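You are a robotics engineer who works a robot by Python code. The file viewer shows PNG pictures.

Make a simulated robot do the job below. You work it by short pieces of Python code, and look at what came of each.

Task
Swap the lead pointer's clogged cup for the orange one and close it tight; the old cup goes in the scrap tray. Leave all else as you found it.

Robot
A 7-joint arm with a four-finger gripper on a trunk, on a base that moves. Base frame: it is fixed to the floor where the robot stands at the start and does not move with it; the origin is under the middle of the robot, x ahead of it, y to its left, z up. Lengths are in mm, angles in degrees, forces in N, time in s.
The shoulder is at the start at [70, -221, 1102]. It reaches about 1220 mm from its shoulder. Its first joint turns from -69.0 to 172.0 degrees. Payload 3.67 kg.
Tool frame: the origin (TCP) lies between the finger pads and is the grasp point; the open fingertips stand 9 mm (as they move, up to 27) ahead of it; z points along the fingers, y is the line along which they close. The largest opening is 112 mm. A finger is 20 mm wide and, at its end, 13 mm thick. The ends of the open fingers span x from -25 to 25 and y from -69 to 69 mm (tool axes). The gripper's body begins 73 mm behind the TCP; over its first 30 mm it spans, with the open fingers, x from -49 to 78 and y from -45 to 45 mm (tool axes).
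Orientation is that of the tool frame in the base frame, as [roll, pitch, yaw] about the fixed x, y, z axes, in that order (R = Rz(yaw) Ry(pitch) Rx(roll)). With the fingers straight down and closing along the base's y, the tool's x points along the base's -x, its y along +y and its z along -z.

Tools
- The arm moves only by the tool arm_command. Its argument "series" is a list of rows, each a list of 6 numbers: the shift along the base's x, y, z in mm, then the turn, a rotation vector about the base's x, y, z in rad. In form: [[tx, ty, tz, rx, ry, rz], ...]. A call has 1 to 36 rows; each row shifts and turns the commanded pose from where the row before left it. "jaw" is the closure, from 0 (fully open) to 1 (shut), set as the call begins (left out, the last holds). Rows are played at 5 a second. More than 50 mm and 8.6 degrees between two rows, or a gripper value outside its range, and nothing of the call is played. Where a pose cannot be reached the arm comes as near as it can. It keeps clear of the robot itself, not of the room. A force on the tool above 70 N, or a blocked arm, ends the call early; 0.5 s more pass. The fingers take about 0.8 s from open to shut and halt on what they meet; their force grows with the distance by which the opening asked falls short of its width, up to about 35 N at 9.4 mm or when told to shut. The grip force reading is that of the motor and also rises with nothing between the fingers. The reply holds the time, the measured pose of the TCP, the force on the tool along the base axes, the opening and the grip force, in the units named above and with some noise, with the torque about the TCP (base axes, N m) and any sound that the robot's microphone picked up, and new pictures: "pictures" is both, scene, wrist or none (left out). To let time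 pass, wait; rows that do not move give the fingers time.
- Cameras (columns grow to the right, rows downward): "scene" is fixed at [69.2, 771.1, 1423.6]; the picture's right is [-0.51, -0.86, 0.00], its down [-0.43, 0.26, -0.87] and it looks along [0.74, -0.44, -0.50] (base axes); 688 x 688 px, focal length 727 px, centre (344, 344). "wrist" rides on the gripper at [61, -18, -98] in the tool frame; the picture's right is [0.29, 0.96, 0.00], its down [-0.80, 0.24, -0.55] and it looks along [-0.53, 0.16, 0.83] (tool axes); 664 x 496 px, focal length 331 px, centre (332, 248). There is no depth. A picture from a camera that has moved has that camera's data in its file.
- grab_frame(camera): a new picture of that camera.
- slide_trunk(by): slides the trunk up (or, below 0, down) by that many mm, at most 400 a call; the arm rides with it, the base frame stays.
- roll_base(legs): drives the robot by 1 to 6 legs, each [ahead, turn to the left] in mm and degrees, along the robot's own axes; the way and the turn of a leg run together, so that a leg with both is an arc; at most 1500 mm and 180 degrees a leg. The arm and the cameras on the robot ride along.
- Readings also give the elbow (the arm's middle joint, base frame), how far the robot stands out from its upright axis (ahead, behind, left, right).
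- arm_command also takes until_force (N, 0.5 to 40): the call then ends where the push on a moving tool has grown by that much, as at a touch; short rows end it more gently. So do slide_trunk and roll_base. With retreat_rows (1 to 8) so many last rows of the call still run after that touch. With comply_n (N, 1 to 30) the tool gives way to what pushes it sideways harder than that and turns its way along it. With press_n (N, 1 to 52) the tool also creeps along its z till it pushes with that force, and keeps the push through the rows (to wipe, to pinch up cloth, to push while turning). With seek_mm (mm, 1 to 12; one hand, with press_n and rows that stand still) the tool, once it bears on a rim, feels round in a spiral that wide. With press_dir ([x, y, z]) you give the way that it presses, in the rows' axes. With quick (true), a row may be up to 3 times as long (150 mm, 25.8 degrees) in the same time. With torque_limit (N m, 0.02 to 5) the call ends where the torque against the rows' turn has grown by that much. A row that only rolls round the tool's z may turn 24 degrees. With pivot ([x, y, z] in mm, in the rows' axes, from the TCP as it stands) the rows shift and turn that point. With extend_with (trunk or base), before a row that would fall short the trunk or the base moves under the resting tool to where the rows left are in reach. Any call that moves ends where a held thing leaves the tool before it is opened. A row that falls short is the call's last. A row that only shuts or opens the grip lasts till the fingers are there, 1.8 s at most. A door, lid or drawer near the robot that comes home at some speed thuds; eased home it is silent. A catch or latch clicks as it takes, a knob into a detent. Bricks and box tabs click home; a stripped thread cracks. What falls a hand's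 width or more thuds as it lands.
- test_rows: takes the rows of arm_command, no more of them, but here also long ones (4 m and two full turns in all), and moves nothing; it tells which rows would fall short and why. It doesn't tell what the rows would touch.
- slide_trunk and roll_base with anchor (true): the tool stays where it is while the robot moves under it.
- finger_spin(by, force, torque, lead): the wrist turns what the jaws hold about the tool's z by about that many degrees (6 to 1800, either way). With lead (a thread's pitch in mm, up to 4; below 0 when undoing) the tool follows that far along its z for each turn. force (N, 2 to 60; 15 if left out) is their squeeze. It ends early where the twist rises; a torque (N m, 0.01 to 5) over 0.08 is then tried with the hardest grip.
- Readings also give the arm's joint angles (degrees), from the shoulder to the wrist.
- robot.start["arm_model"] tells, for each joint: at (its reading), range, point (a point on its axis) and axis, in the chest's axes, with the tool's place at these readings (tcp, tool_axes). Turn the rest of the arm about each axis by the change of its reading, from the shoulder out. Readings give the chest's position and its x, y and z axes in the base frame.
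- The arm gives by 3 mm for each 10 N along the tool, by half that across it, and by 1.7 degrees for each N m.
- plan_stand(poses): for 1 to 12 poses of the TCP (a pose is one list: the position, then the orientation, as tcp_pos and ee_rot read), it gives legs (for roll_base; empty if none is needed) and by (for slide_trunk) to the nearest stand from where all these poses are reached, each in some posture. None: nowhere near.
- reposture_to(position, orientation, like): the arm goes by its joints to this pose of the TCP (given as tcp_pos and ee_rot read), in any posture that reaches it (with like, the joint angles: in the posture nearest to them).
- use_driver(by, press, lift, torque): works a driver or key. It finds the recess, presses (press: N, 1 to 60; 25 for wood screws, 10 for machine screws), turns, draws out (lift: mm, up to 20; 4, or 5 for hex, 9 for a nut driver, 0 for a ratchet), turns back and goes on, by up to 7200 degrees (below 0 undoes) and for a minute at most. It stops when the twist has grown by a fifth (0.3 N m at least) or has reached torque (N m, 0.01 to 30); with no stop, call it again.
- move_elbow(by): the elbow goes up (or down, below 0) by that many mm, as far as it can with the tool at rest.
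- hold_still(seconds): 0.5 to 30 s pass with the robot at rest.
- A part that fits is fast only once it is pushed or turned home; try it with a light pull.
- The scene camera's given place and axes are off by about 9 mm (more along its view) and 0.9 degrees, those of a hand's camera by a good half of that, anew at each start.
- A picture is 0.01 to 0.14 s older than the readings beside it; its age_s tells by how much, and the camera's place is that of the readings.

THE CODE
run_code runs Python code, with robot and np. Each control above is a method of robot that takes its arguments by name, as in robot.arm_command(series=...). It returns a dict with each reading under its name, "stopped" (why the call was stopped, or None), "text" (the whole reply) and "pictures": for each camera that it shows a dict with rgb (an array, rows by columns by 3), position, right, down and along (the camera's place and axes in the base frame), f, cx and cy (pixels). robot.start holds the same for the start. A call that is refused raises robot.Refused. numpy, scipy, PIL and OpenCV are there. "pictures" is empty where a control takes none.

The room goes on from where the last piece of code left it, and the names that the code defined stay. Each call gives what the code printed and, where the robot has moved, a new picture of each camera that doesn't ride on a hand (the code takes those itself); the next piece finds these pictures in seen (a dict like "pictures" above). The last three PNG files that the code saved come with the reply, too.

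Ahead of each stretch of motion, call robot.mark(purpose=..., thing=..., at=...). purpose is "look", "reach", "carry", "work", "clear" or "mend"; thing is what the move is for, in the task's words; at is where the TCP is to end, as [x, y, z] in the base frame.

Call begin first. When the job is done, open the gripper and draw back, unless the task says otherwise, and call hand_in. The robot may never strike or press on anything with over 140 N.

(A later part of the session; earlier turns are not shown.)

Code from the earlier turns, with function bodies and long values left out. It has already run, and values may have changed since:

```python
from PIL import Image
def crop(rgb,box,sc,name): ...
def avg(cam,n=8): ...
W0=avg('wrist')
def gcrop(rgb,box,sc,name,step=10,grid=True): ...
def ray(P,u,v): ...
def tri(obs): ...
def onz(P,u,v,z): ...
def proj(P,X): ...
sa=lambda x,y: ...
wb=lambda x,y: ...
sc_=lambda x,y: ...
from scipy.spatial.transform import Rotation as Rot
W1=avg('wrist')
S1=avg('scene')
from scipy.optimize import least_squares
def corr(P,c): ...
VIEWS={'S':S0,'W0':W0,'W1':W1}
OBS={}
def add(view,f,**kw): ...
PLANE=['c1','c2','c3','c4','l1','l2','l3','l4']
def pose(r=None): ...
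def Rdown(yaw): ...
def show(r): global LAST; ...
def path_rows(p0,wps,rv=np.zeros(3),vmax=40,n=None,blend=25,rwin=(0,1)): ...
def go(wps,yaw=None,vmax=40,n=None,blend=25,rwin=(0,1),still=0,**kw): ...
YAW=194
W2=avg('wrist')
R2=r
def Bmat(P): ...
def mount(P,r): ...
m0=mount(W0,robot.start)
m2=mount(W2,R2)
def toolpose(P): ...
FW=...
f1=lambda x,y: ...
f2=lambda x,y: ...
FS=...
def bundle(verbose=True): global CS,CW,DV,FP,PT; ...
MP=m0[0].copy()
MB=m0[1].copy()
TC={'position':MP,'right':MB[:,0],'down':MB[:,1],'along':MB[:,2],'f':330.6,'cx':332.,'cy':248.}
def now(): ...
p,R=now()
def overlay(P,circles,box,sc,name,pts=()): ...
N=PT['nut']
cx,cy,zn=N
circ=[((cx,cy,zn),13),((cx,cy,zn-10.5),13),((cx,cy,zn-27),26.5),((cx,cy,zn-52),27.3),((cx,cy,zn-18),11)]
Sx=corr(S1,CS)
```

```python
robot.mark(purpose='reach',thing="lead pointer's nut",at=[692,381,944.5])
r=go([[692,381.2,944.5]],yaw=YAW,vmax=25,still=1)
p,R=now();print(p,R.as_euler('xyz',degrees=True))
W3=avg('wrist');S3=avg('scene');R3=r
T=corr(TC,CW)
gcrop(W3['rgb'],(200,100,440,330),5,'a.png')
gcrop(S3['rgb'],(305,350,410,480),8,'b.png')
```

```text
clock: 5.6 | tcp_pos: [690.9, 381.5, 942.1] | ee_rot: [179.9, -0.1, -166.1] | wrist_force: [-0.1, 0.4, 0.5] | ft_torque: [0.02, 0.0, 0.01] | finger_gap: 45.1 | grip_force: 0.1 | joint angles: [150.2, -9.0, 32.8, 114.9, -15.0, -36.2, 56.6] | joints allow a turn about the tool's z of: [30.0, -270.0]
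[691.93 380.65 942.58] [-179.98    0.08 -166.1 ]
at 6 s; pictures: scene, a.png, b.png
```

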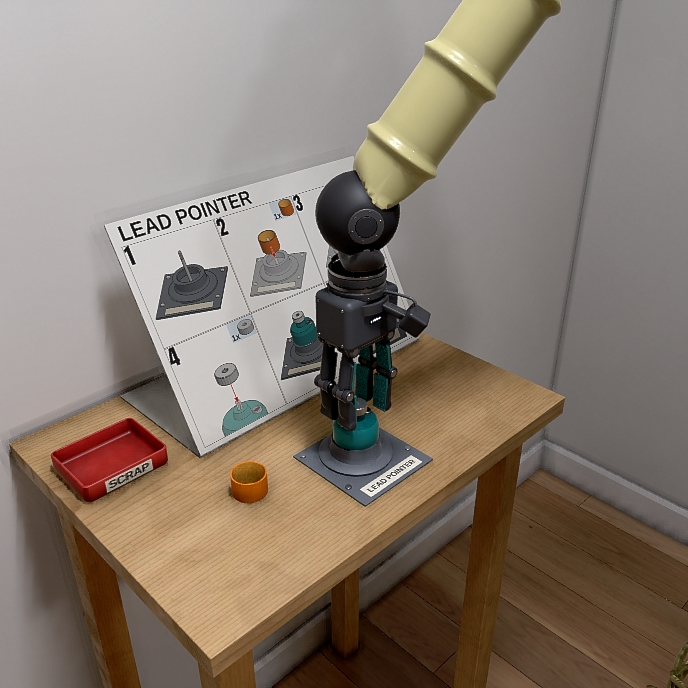

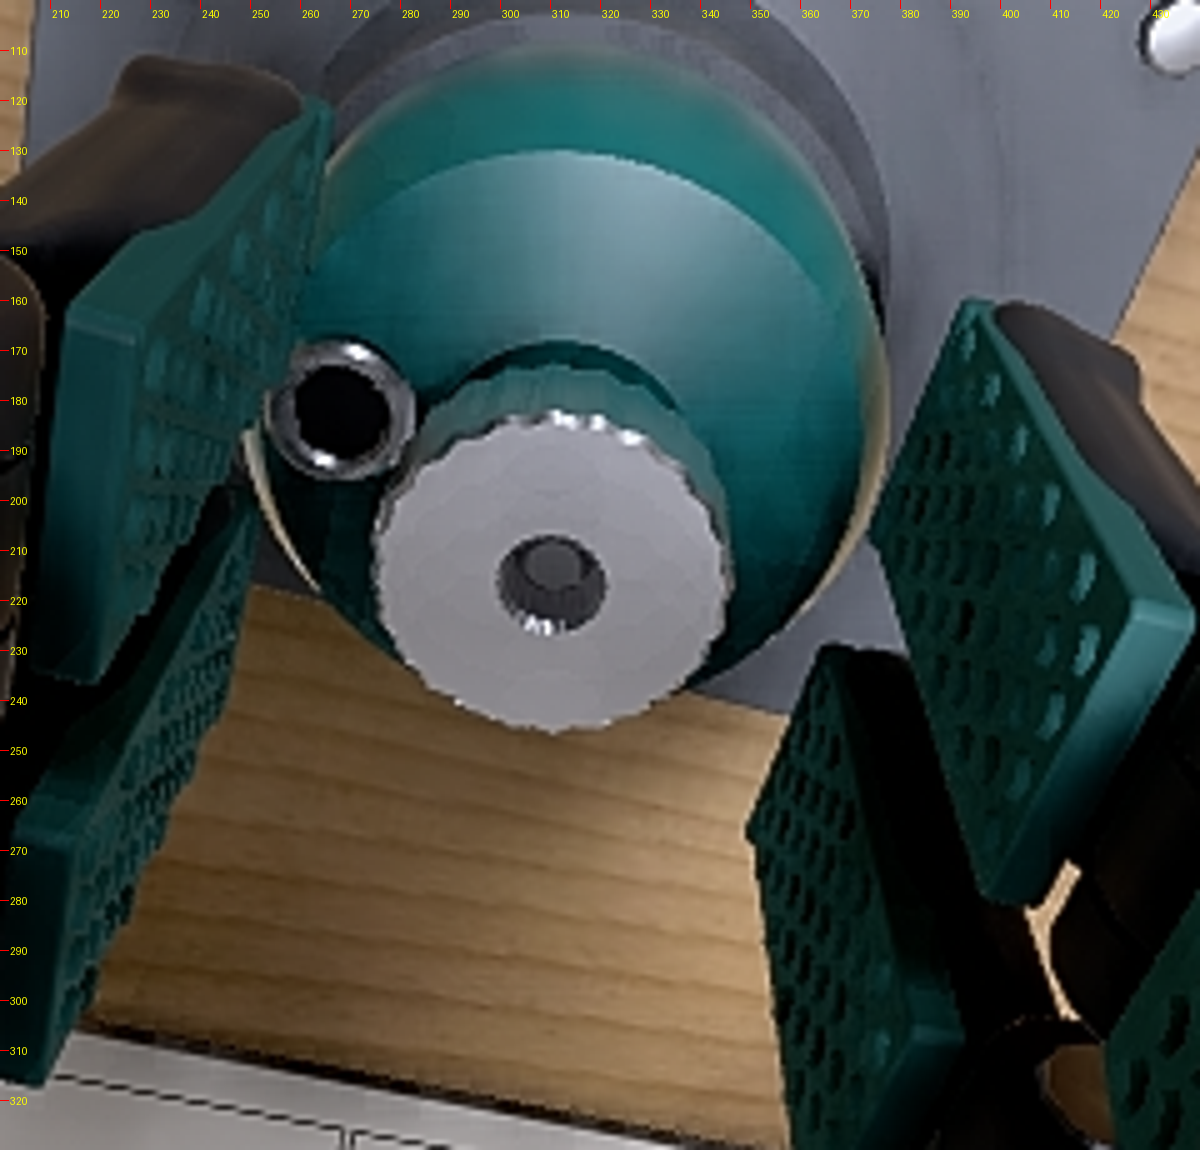

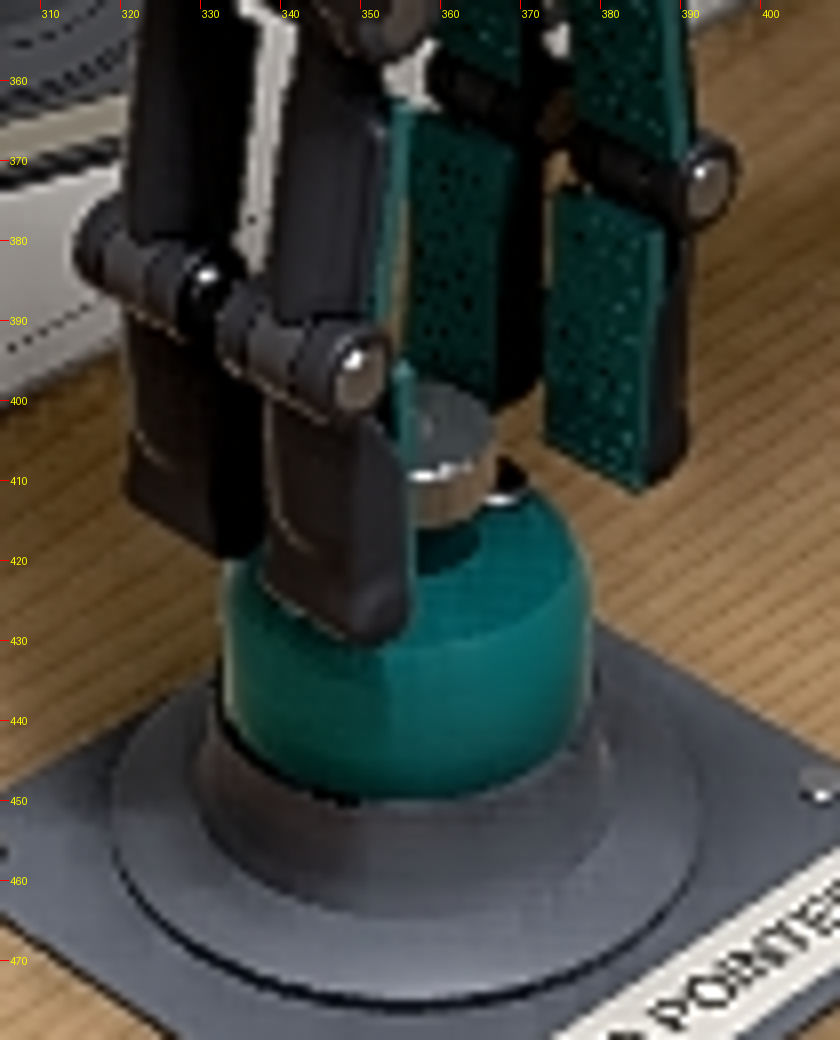

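```python
CMD=np.array([696,376,990.])+np.array([692,381.2,944.5])-np.array(R2['tcp_pos']);print(CMD)
gcrop(W3['rgb'],(215,0,500,130),4,'a.png')
for z in (14,15,16,17,18):
    c=onz(T,200+551.5/5,100+583/5,z); l=onz(T,200+373/5,100+575/5,z); rr=onz(T,200+735/5,100+575/5,z); print(z,c,np.linalg.norm(l-rr))
c=onz(DV['W2'],235+321/5,820/5,PT['nut'][2]);rr=onz(DV['W2'],235+595/5,820/5,PT['nut'][2]);print(np.linalg.norm(c-rr))
```

```text
[691.7 380.3 942.5]
14 [ 0.29 -0.82 14.  ] 25.88978901200692
15 [-0.24 -0.72 15.  ] 26.135993973386356
16 [-0.77 -0.63 16.  ] 26.382198934765782
17 [-1.3  -0.54 17.  ] 26.628403896145212
18 [-1.83 -0.44 18.  ] 26.87460885752464
26.60494119795342
at 6 s; pictures: a.png
```

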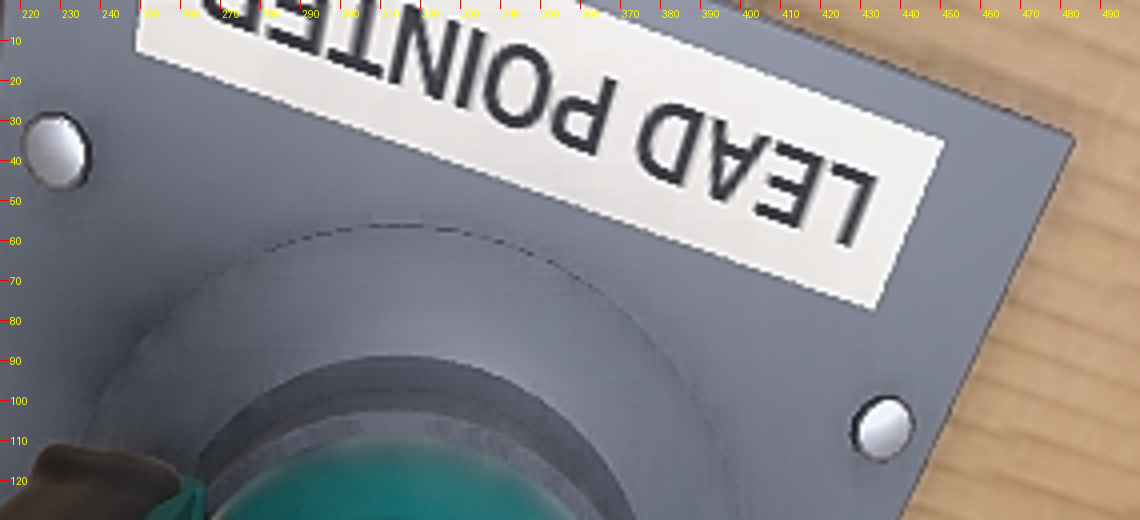

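```python
VIEWS['W3']=W3
add('W3',lambda x,y:(215+x/4,y/4),c1=(1076,136),l1=(946,143),l4=(874,310),l3=(134,50),s1=(882,428),s2=(56,151))
add('W3',lambda x,y:(200+x/5,100+y/5),nut=(551.5,583),guide=(342,411))
f3=lambda x,y:(305+x/8,350+y/8)
FS+=[('W3',45.1,-1,'o',1,*f3(641,491)),('W3',45.1,-1,'i',1,*f3(546,440))]
bundle()
T=corr(TC,CW)
C=DV['W3'];X=PT['nut'];Xc=Bmat(C).T@(X-C['position']);print('nut in tool',T['position']+Bmat(T)@Xc)
```

```text
cost 42.027857901951364 CS [ 6.29 -5.52 12.41  0.23 -0.24 -0.24] CW [ 5.96  1.52 10.09 -0.03  0.29  0.22] [0.31 0.56 0.87 0.12 0.12 0.09] FP [24.97  5.19  0.44  8.2  25.62] [0.15 0.12 0.19 0.89 0.93]
[[-0.39  0.04 -0.81 -0.05 -0.03 -0.03]
 [ 0.08 -0.12  0.12  0.08  0.07  0.  ]
 [-0.81  0.34 -0.12 -0.04 -0.11 -0.02]
 [ 0.71 -0.16  0.07 -0.01  0.06  0.08]]
fres [ 0.   0.1 -0.4 -0.  -0.2  0.7  0.3 -0.5 -0.2 -0.3  0.1  0.3  0.1 -0.3  0.2 -0.2  0.1 -0.  -0.2 -0.9  0.6  0.4 -1.2  0.3  0.4 -0.5 -0.3  0.1  0.2 -0.8  0.1
 -0.1 -0.4 -0.   0.5 -0.4  0.3  0.9 -0.1 -0.4 -1.2 -0.1 -0.1 -0.2 -1.3 -0.4 -1.2  0.1 -1.1 -0.5]
bL [782.06 551.93 852.19] [2.48 1.16 2.67]
c1 [605.04 420.86 852.18] [0.5  0.46 1.11]
c2 [634.02 304.62 852.23] [0.54 0.54 1.13]
c4 [725.32 451.61 852.31] [0.77 0.56 1.14]
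cup [695.41 523.23 876.81] [0.83 0.59 1.32]
guide [696.21 362.86 908.22] [0.78 0.49 1.69]
l1 [613.16 408.15 852.49] [0.49 0.45 1.11]
l2 [635.01 319.88 852.55] [0.54 0.53 1.13]
l3 [652.75 324.21 852.52] [0.47 0.5  1.12]
l4 [630.74 412.44 852.44] [0.49 0.46 1.11]
nut [692.29 381.01 926.44] [0.45 0.39 1.07]
s1 [640.72 421.81 853.2 ] [0.49 0.47 1.13]
s2 [666.   320.38 853.2 ] [0.48 0.51 1.14]
s3 [744.22 339.92 853.23] [0.71 0.57 1.16]
s4 [718.81 441.4  853.32] [0.7  0.54 1.16]
t1 [771.78 668.8  870.26] [1.21 0.97 1.5 ]
t2 [787.24 610.17 869.53] [1.21 0.84 1.47]
t3 [787.08 609.73 854.02] [1.22 0.84 1.51]
t4 [771.17 669.26 854.3 ] [1.23 0.98 1.54]
{'S.guide': [-0.9, 0.2], 'W0.s2': [-0.1, 0.7]}
nut in tool [-0.72 -0.53 16.01]
at 6 s; pictures: none, as the robot has not moved
```

```python
for a in (-45,-90,60,120,180): print(a,robot.test_rows(series=[[0,0,0,0,0,np.radians(a)]])['text'])
CYAW=YAW
def go(wps,yaw=None,vmax=40,n=None,blend=25,rwin=(0,1),still=1,pre=0,**kw):
    global CMD,CYAW
    rv=np.zeros(3) if yaw is None else np.array([0,0,np.radians(yaw-CYAW)])
    rows=[[0]*6]*pre+path_rows(CMD,wps,rv,vmax,n,blend,rwin)+[[0]*6]*still
    r=show(robot.arm_command(series=rows,**kw))
    CMD=np.array(wps[-1],float)
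    if yaw is not None: CYAW=yaw
    p,R=now();print('  cmd',CMD,'cam-derived',p,R.as_euler('xyz',degrees=True),'stopped:',r['stopped'])
    return r
J=lambda gap:float(np.clip(1-gap/112.6,0,1))
AX=np.array([692.5,380.0])
robot.mark(purpose='reach',thing="lead pointer's nut",at=[*AX,944.2])
r=go([[*AX,944.2]],n=2,still=3,jaw=J(21))
W4=avg('wrist',4)
gcrop(W4['rgb'],(200,100,440,330),5,'a.png')
```

```text
-45 every row is in reach
-90 every row is in reach
60 every row is in reach
120 every row is in reach
180 every row is in reach
clock: 7.2 | tcp_pos: [691.4, 380.8, 943.4] | ee_rot: [-179.8, 0.2, -166.1] | wrist_force: [-1.9, 2.0, -0.4] | mean force: [-0.03, 0.94, -0.36] | ft_torque: [0.05, 0.05, 0.02] | finger_gap: 23.0 | grip_force: 7.2 | joint angles: [150.5, -9.1, 32.7, 115.0, -15.0, -36.4, 56.7] | joints allow a turn about the tool's z of: [30.0, -270.0]
  cmd [692.5 380.  944.2] cam-derived [692.1  381.32 945.1 ] [-179.83    0.14 -166.12] stopped: None
at 7 s; pictures: scene, a.png
```

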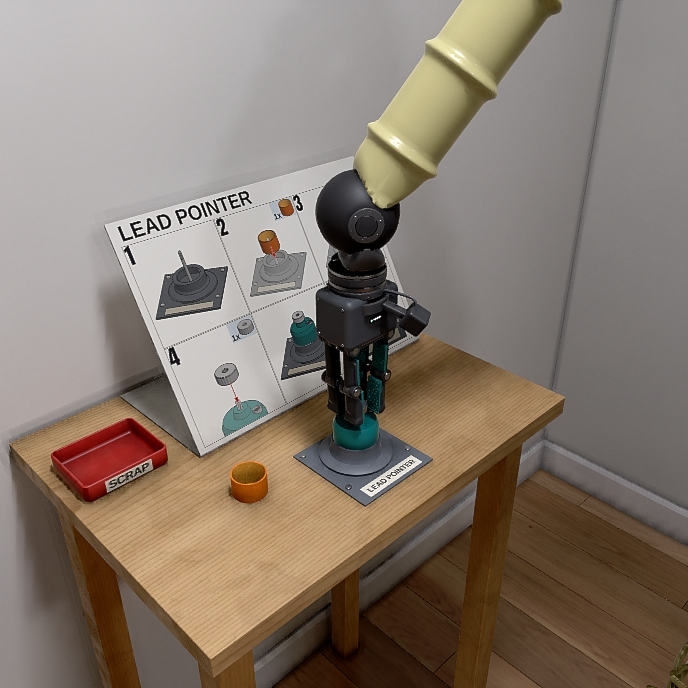

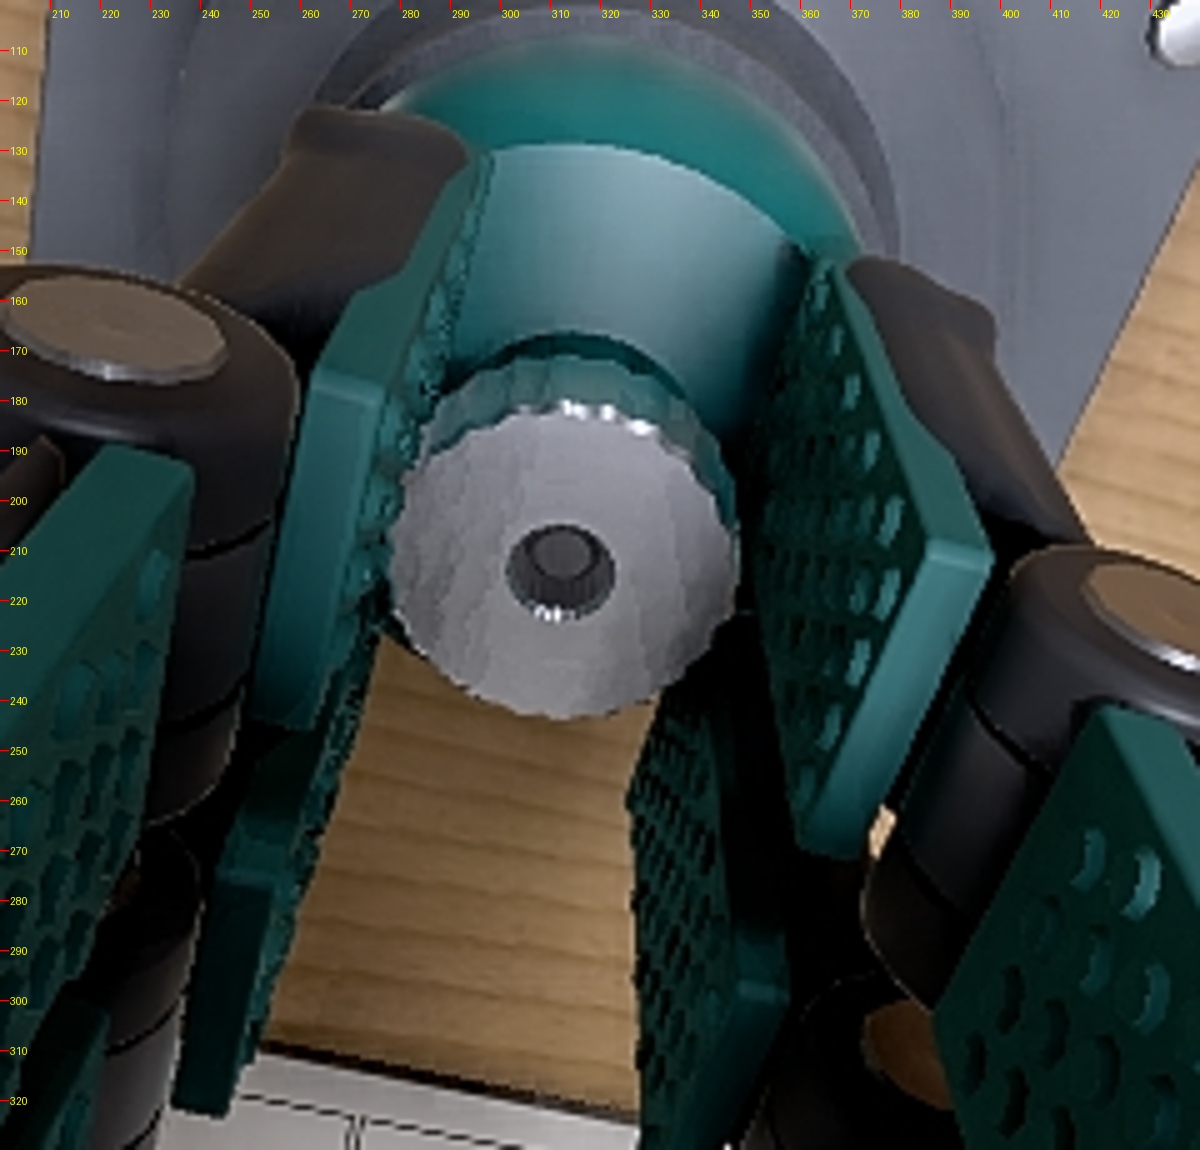

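```python
print(onz(T,200+561/5,100+571/5,17.7))
robot.mark(purpose='work',thing="lead pointer's nut",at=[*AX,946.2])
r=show(robot.finger_spin(by=-720,force=20,torque=1.0,lead=-1.0))
p,R=now();print(p,R.as_euler('xyz',degrees=True))
W5=avg('wrist',4);S5=avg('scene',6)
gcrop(W5['rgb'],(200,100,440,330),5,'a.png')
gcrop(S5['rgb'],(305,350,410,480),8,'b.png')
```

```text
[-0.53 -0.   17.7 ]
clock: 53.8 | tcp_pos: [692.9, 381.2, 946.7] | ee_rot: [179.2, -0.2, 15.1] | wrist_force: [0.8, -0.5, -0.2] | mean force: [-0.18, 0.22, 0.06] | ft_torque: [0.0, 0.0, 0.03] | finger_gap: 35.3 | grip_force: 0.1 | joint angles: [136.9, 7.0, 48.2, 114.5, -49.2, -49.8, -95.9] | fingers rolled: -720.0 | strokes: 5
[692.28 381.86 945.81] [179.18  -0.15  15.05]
at 54 s; pictures: scene, a.png, b.png
```

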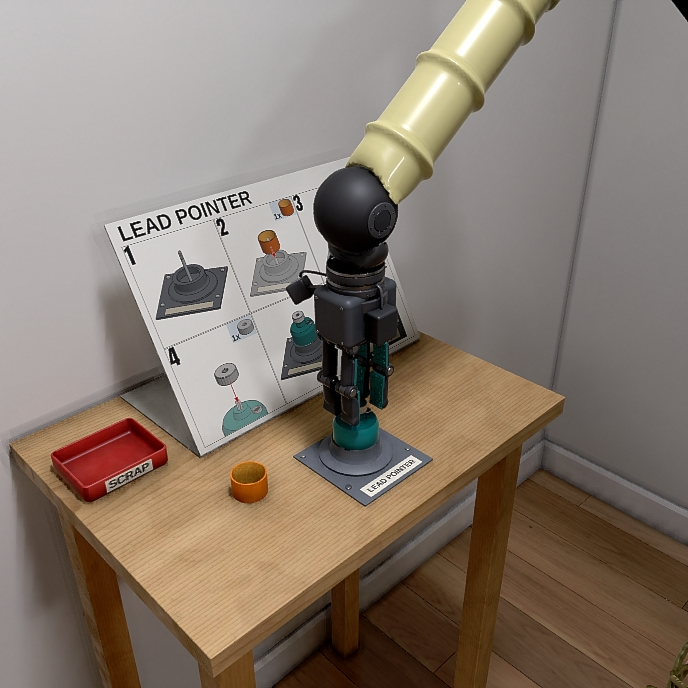

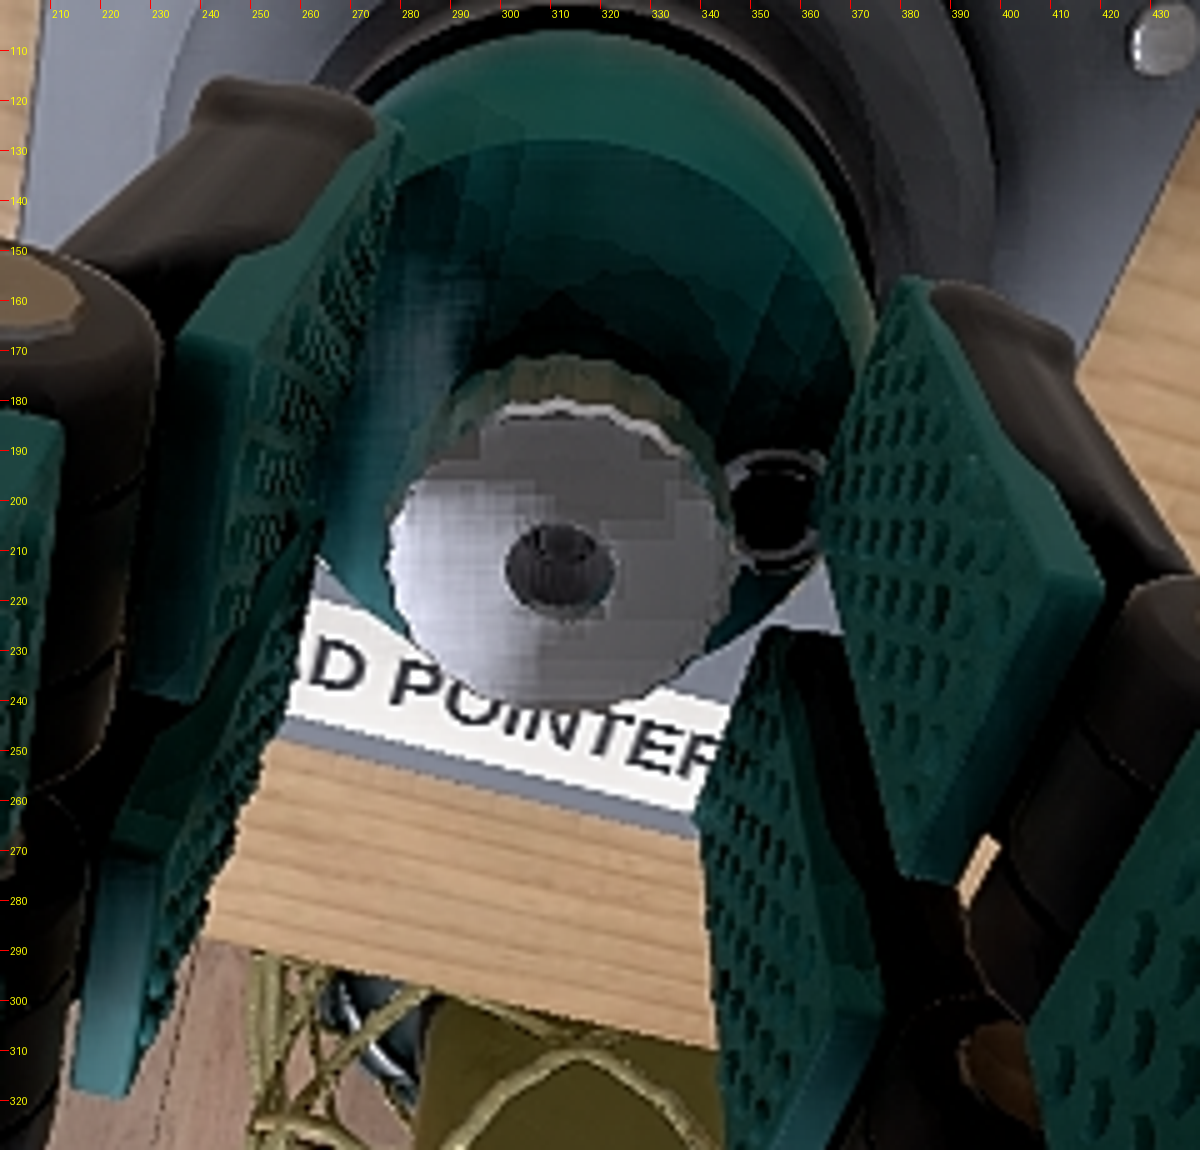

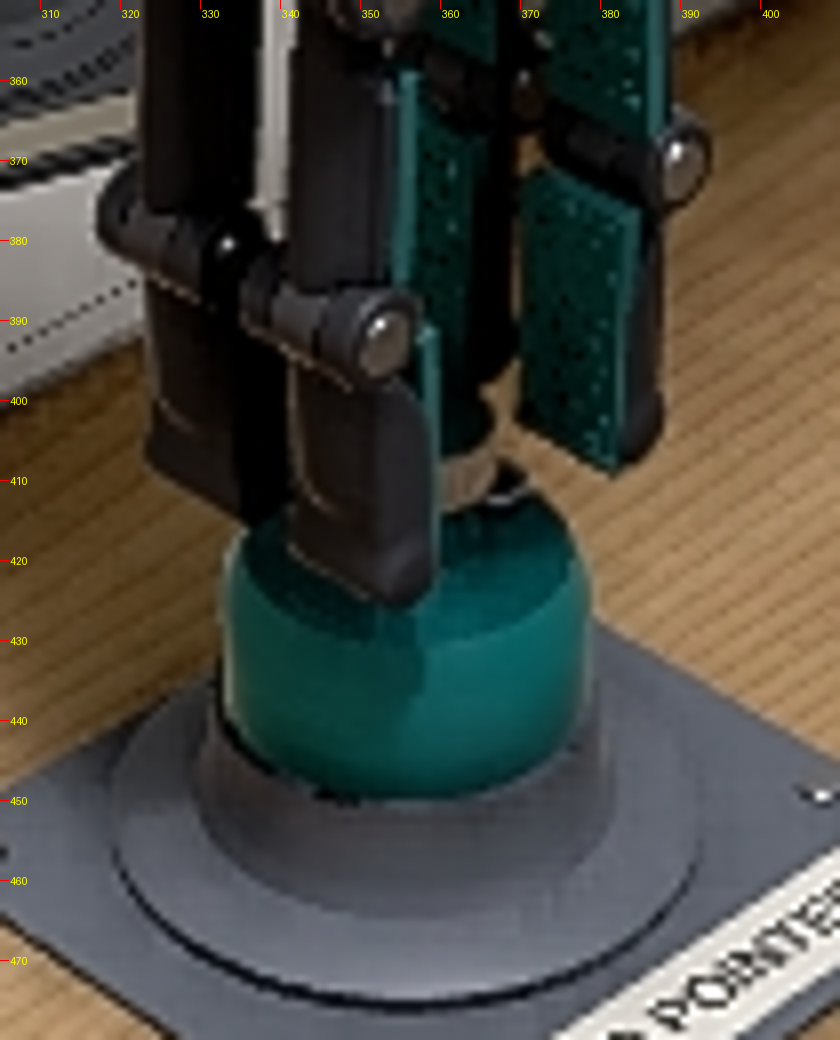

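```python
robot.mark(purpose='work',thing="lead pointer's nut",at=[*AX,951.2])
r=show(robot.finger_spin(by=-1800,force=15,lead=-1.0))
p,R=now();print(p,R.as_euler('xyz',degrees=True))
W6=avg('wrist',4);S6=avg('scene',6)
gcrop(W6['rgb'],(200,100,440,330),5,'a.png')
gcrop(S6['rgb'],(305,350,410,480),8,'b.png')
```

```text
clock: 115.4 | tcp_pos: [691.5, 383.4, 953.5] | ee_rot: [179.4, 0.6, 85.8] | wrist_force: [0.3, 0.0, 0.2] | ft_torque: [0.0, -0.05, 0.04] | finger_gap: 23.8 | grip_force: 35.0 | joint angles: [126.0, 15.2, 60.8, 114.6, -63.0, -62.5, -156.8] | fingers rolled: -790.0 | strokes: 6 | stopped: it has come off its thread and is still held
[690.52 380.18 953.24] [179.33   0.58  85.86]
at 115 s; pictures: scene, a.png, b.png
```

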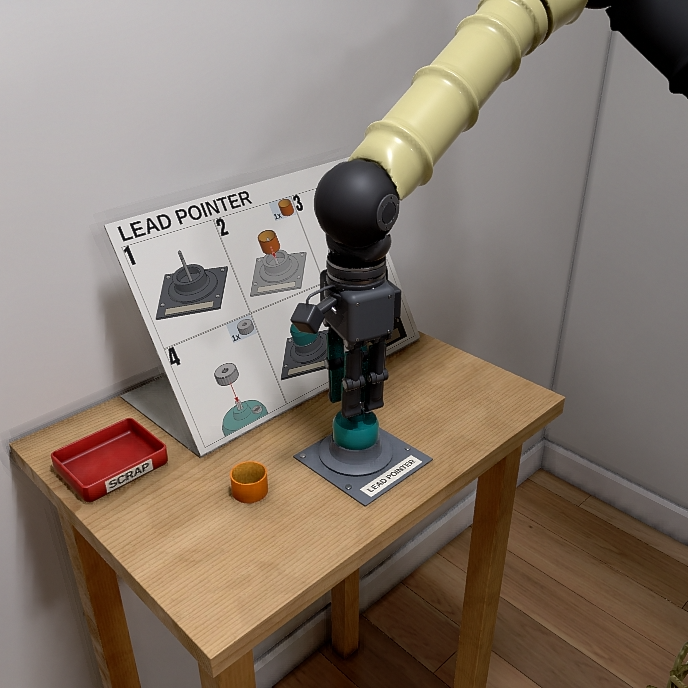

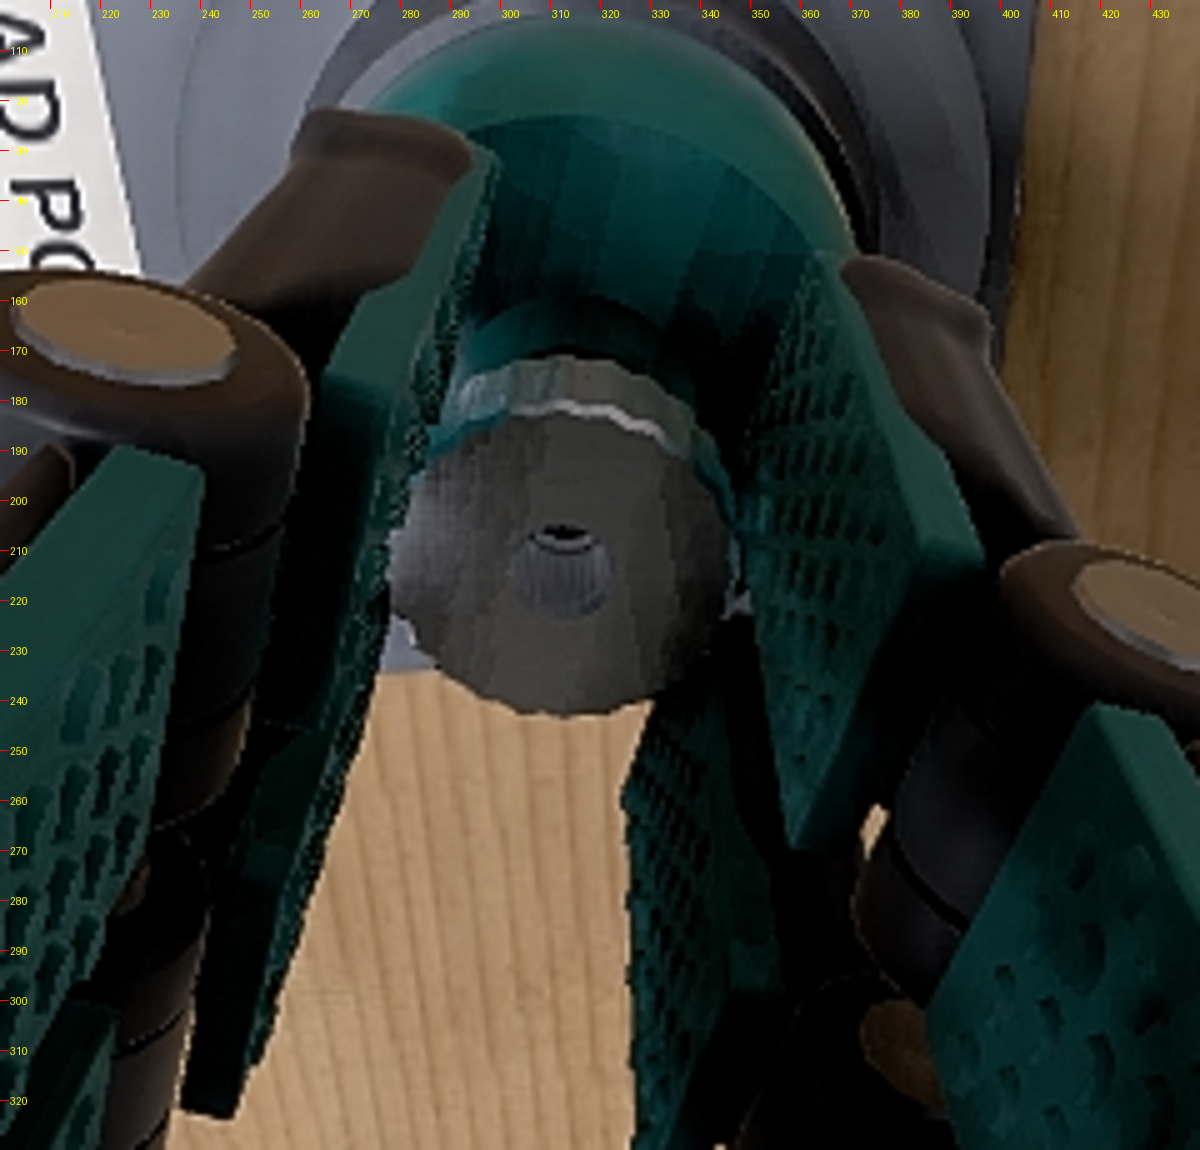

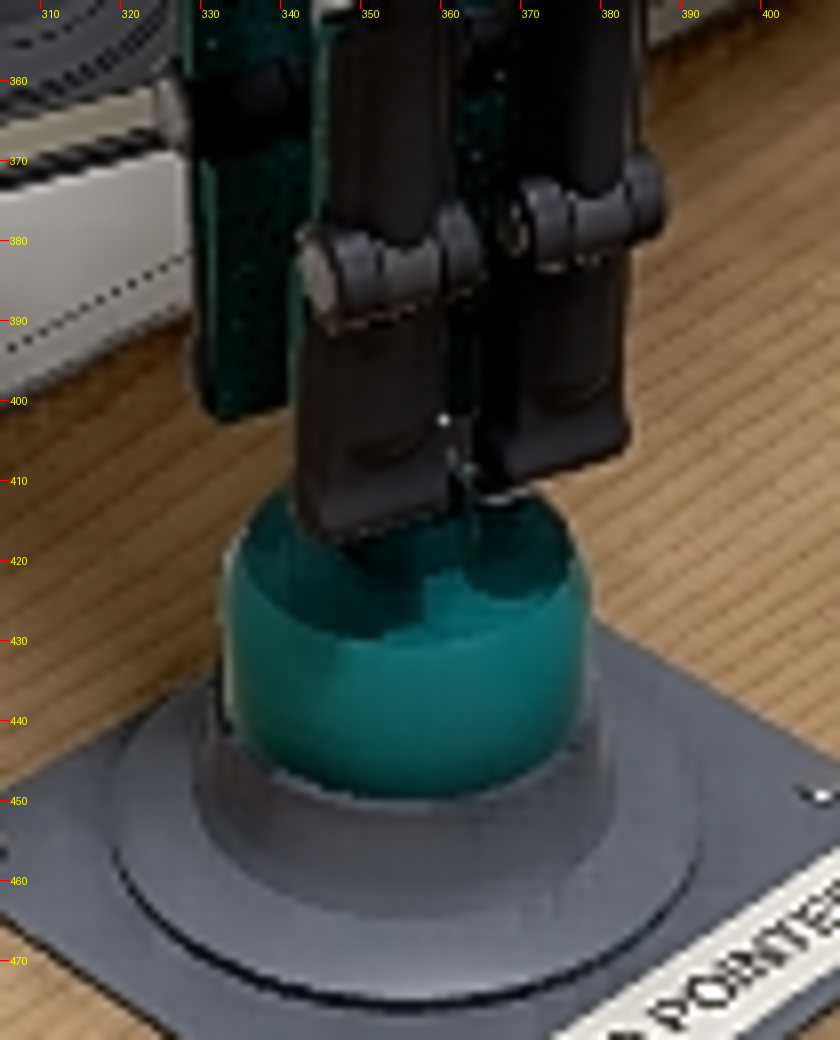

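```python
def sync(extra=None):
    global CMD,CYAW
    p,R=now();p2,R2_=pose();CMD=(p+p2)/2
    return Rot.concatenate([R,R2_]).mean()
def go2(wps,rv,vmax=40,n=None,blend=25,rwin=(0,1),still=1,**kw):
    global CMD
    rows=path_rows(CMD,wps,rv,vmax,n,blend,rwin)+[[0]*6]*still
    r=show(robot.arm_command(series=rows,**kw));CMD=np.array(wps[-1],float)
    p,R=now();print('  cmd',CMD,'cam-derived',p,R.as_euler('xyz',degrees=True),'stopped:',r['stopped']);return r
Rm=sync();CMD[:2]=(CMD[:2]+[692.2,381.2])/2;print(CMD)
YAW=14;CYAW=14
NS=np.array([656.,262.]);CVS=np.array([742.,268.])
robot.mark(purpose='carry',thing="lead pointer's nut",at=[*NS,878])
r=go2([[*CMD[:2],990],[*NS,975],[*NS,886]],(Rdown(14)*Rm.inv()).as_rotvec(),blend=30,rwin=(0.06,0.9))
W7=avg('wrist',4);S7=avg('scene',6)
gcrop(W7['rgb'],(0,0,664,496),1.6,'a.png',step=50)
gcrop(S7['rgb'],(305,350,480,480),6,'b.png')
```

```text
[691.6  381.5  953.37]
clock: 119.2 | tcp_pos: [657.6, 263.7, 884.7] | ee_rot: [179.9, -0.3, 14.1] | wrist_force: [-0.3, -0.3, 0.0] | ft_torque: [0.01, -0.01, 0.04] | finger_gap: 23.8 | grip_force: 35.6 | joint angles: [138.3, 12.7, 42.1, 131.5, -63.3, -39.7, -83.4] | joints allow a turn about the tool's z of: [180.0, -100.0]
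  cmd [656. 262. 886.] cam-derived [655.65 263.72 886.21] [-179.94   -0.25   14.15] stopped: None
at 119 s; pictures: scene, a.png, b.png
```

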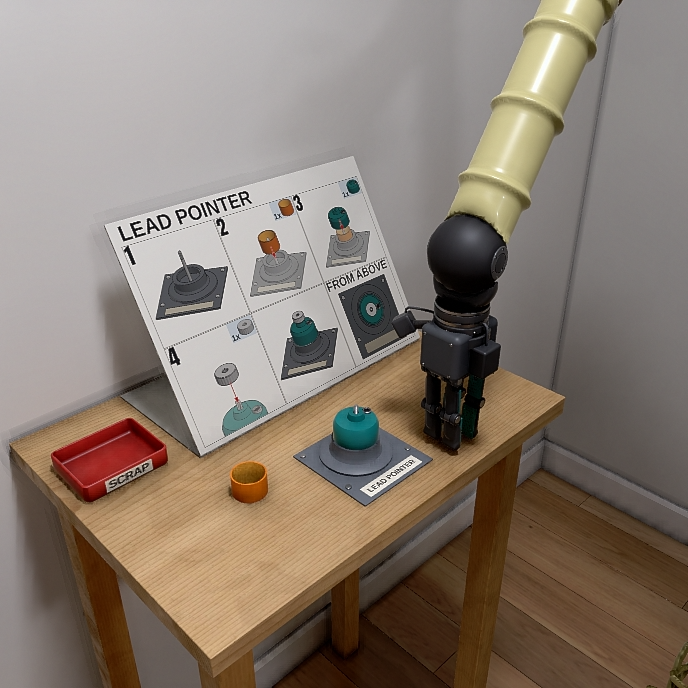

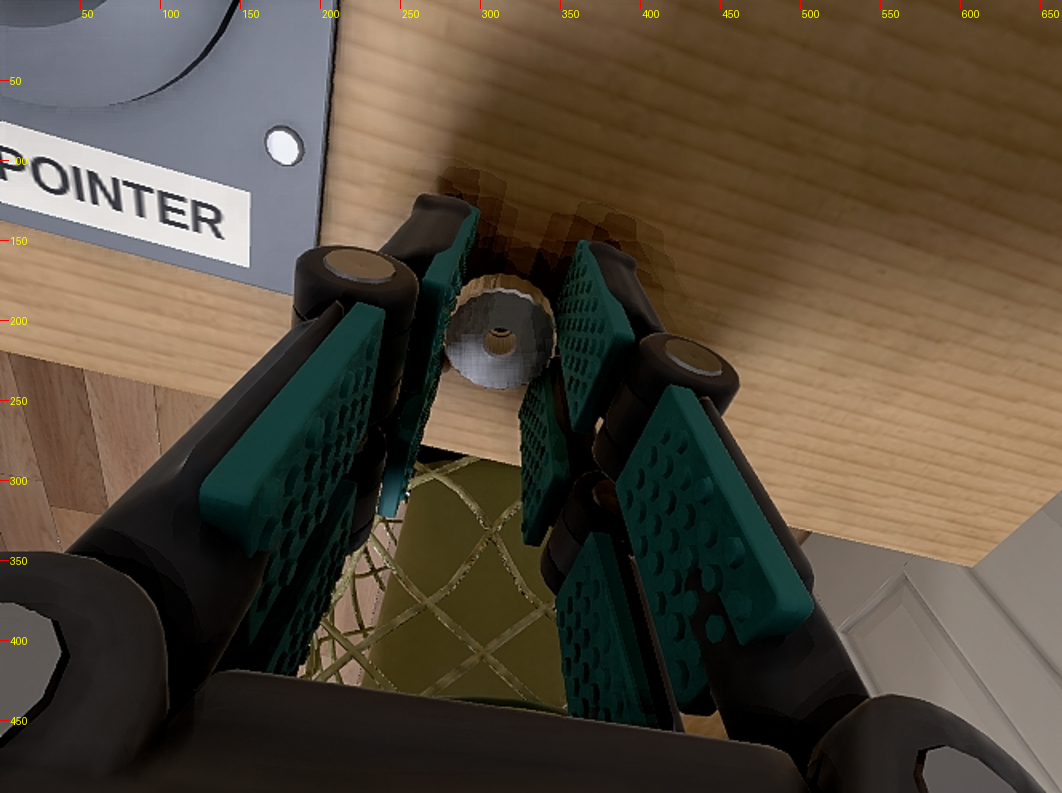

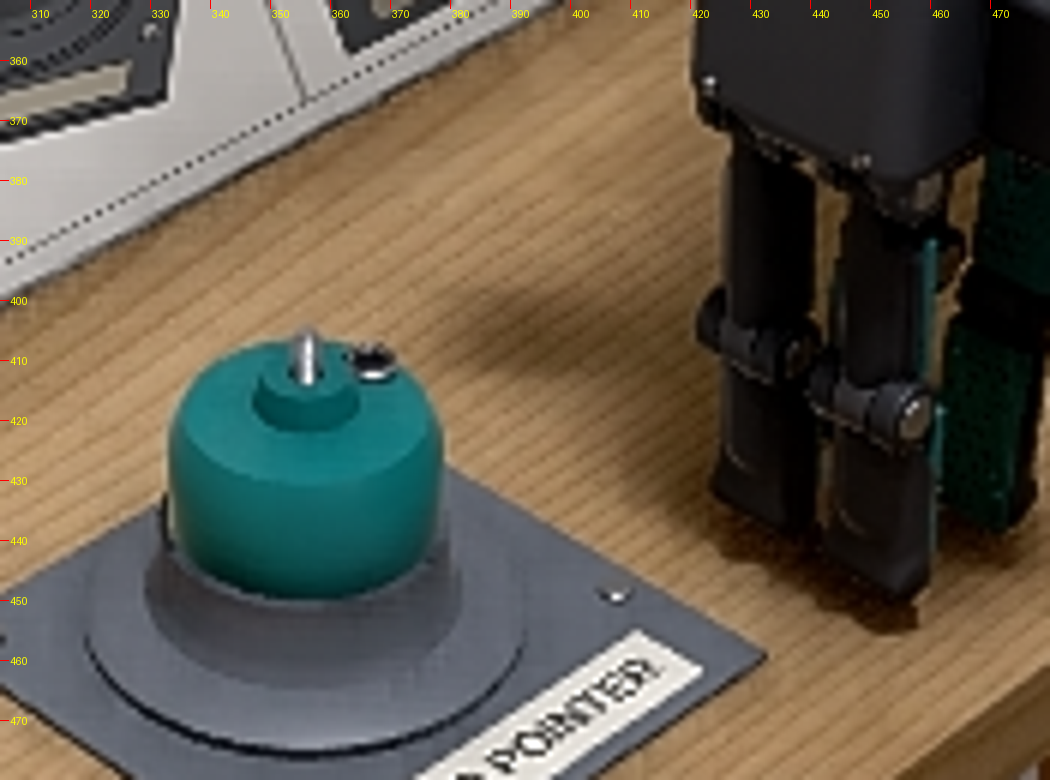

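```python
r=show(robot.arm_command(series=[[0,0,-3,0,0,0],[0,0,-2.5,0,0,0]]+[[0,0,-1.2,0,0,0]]*6,until_force=2.5))
p,R=now();print(p,R.as_euler('xyz',degrees=True),r['stopped'])
W8=avg('wrist',4);gcrop(W8['rgb'],(200,100,440,330),5,'a.png')
```

```text
clock: 120.5 | tcp_pos: [655.3, 262.5, 880.2] | ee_rot: [179.9, -0.3, 14.1] | wrist_force: [-0.1, 0.0, 0.6] | ft_torque: [-0.01, 0.02, -0.03] | finger_gap: 23.8 | grip_force: 34.9 | joint angles: [138.0, 12.3, 41.6, 131.6, -63.9, -39.0, -82.9] | joints allow a turn about the tool's z of: [180.0, -100.0] | stopped in row 4: the force on the tool changed by as much as was asked; the commanded pose now lies on the row's line, as far along as the tool got
[654.3  261.39 878.78] [179.93  -0.23  14.04] stopped in row 4: the force on the tool changed by as much as was asked; the commanded pose now lies on the row's line, as far along as the tool got
at 120 s; pictures: scene, a.png
```

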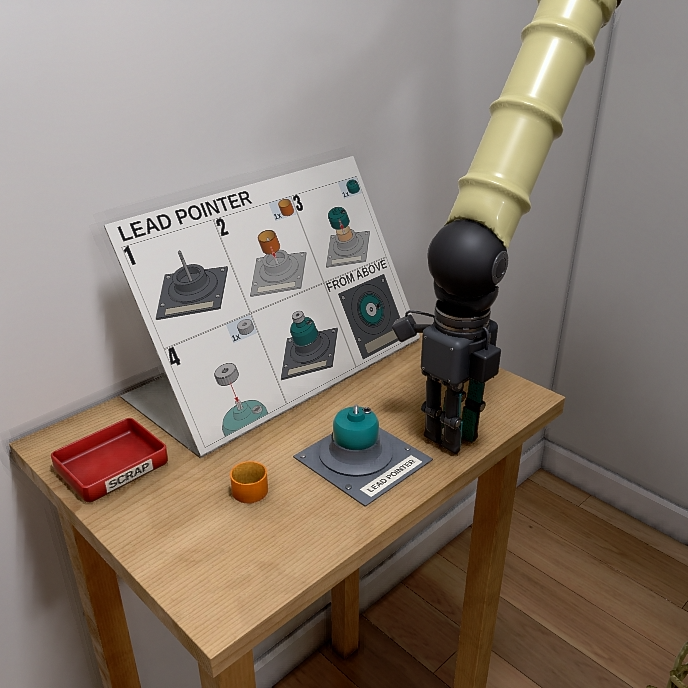

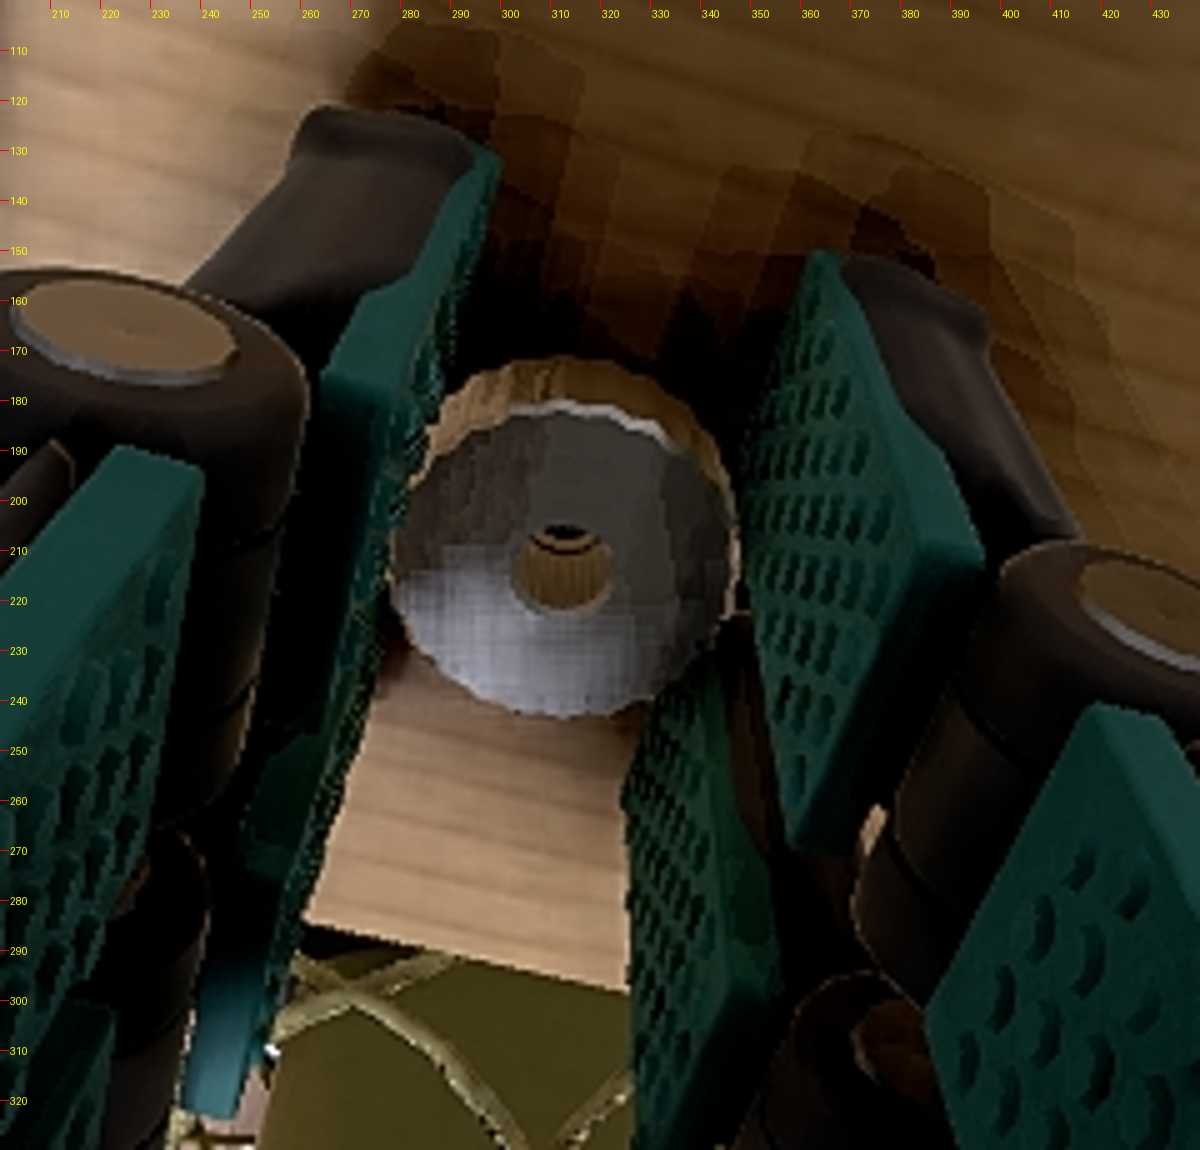

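```python
CMD=np.array([*NS,879.5]);NUT_CMD=CMD.copy()
robot.mark(purpose='clear',thing="lead pointer's nut",at=[*NS,900])
r=show(robot.arm_command(series=[[0]*6]*3,jaw=J(75)))
W9=avg('wrist',3)
robot.mark(purpose='reach',thing="lead pointer's cover",at=[692.3,380.8,906.5])
r=go([[*NS,968],[692.3,380.8,968],[692.3,380.8,906.5]],blend=30,vmax=42)
W10=avg('wrist',4);S10=avg('scene',6)
gcrop(W9['rgb'],(200,100,440,330),3,'c.png')
gcrop(W10['rgb'],(130,40,500,360),3.2,'a.png')
gcrop(S10['rgb'],(305,350,480,480),6,'b.png')
```

```text
clock: 121.7 | tcp_pos: [655.8, 262.2, 879.9] | ee_rot: [179.9, -0.2, 14.1] | wrist_force: [-0.3, -0.5, -0.6] | mean force: [-0.16, -0.12, 0.16] | ft_torque: [-0.05, 0.03, 0.0] | finger_gap: 73.8 | grip_force: 0.1 | joint angles: [138.0, 12.3, 41.6, 131.6, -64.0, -39.0, -82.9] | joints allow a turn about the tool's z of: [180.0, -100.0]
clock: 124.3 | tcp_pos: [691.0, 379.8, 906.9] | ee_rot: [179.9, -0.2, 14.1] | wrist_force: [-0.6, 0.0, -1.2] | ft_torque: [0.0, -0.03, 0.01] | finger_gap: 73.8 | grip_force: 0.0 | joint angles: [133.1, 7.1, 47.8, 115.6, -54.8, -47.2, -91.0] | joints allow a turn about the tool's z of: [130.0, -90.0]
  cmd [692.3 380.8 906.5] cam-derived [691.3  379.67 906.46] [-179.98   -0.22   14.12] stopped: None
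at 124 s; pictures: scene, c.png, a.png, b.png
```

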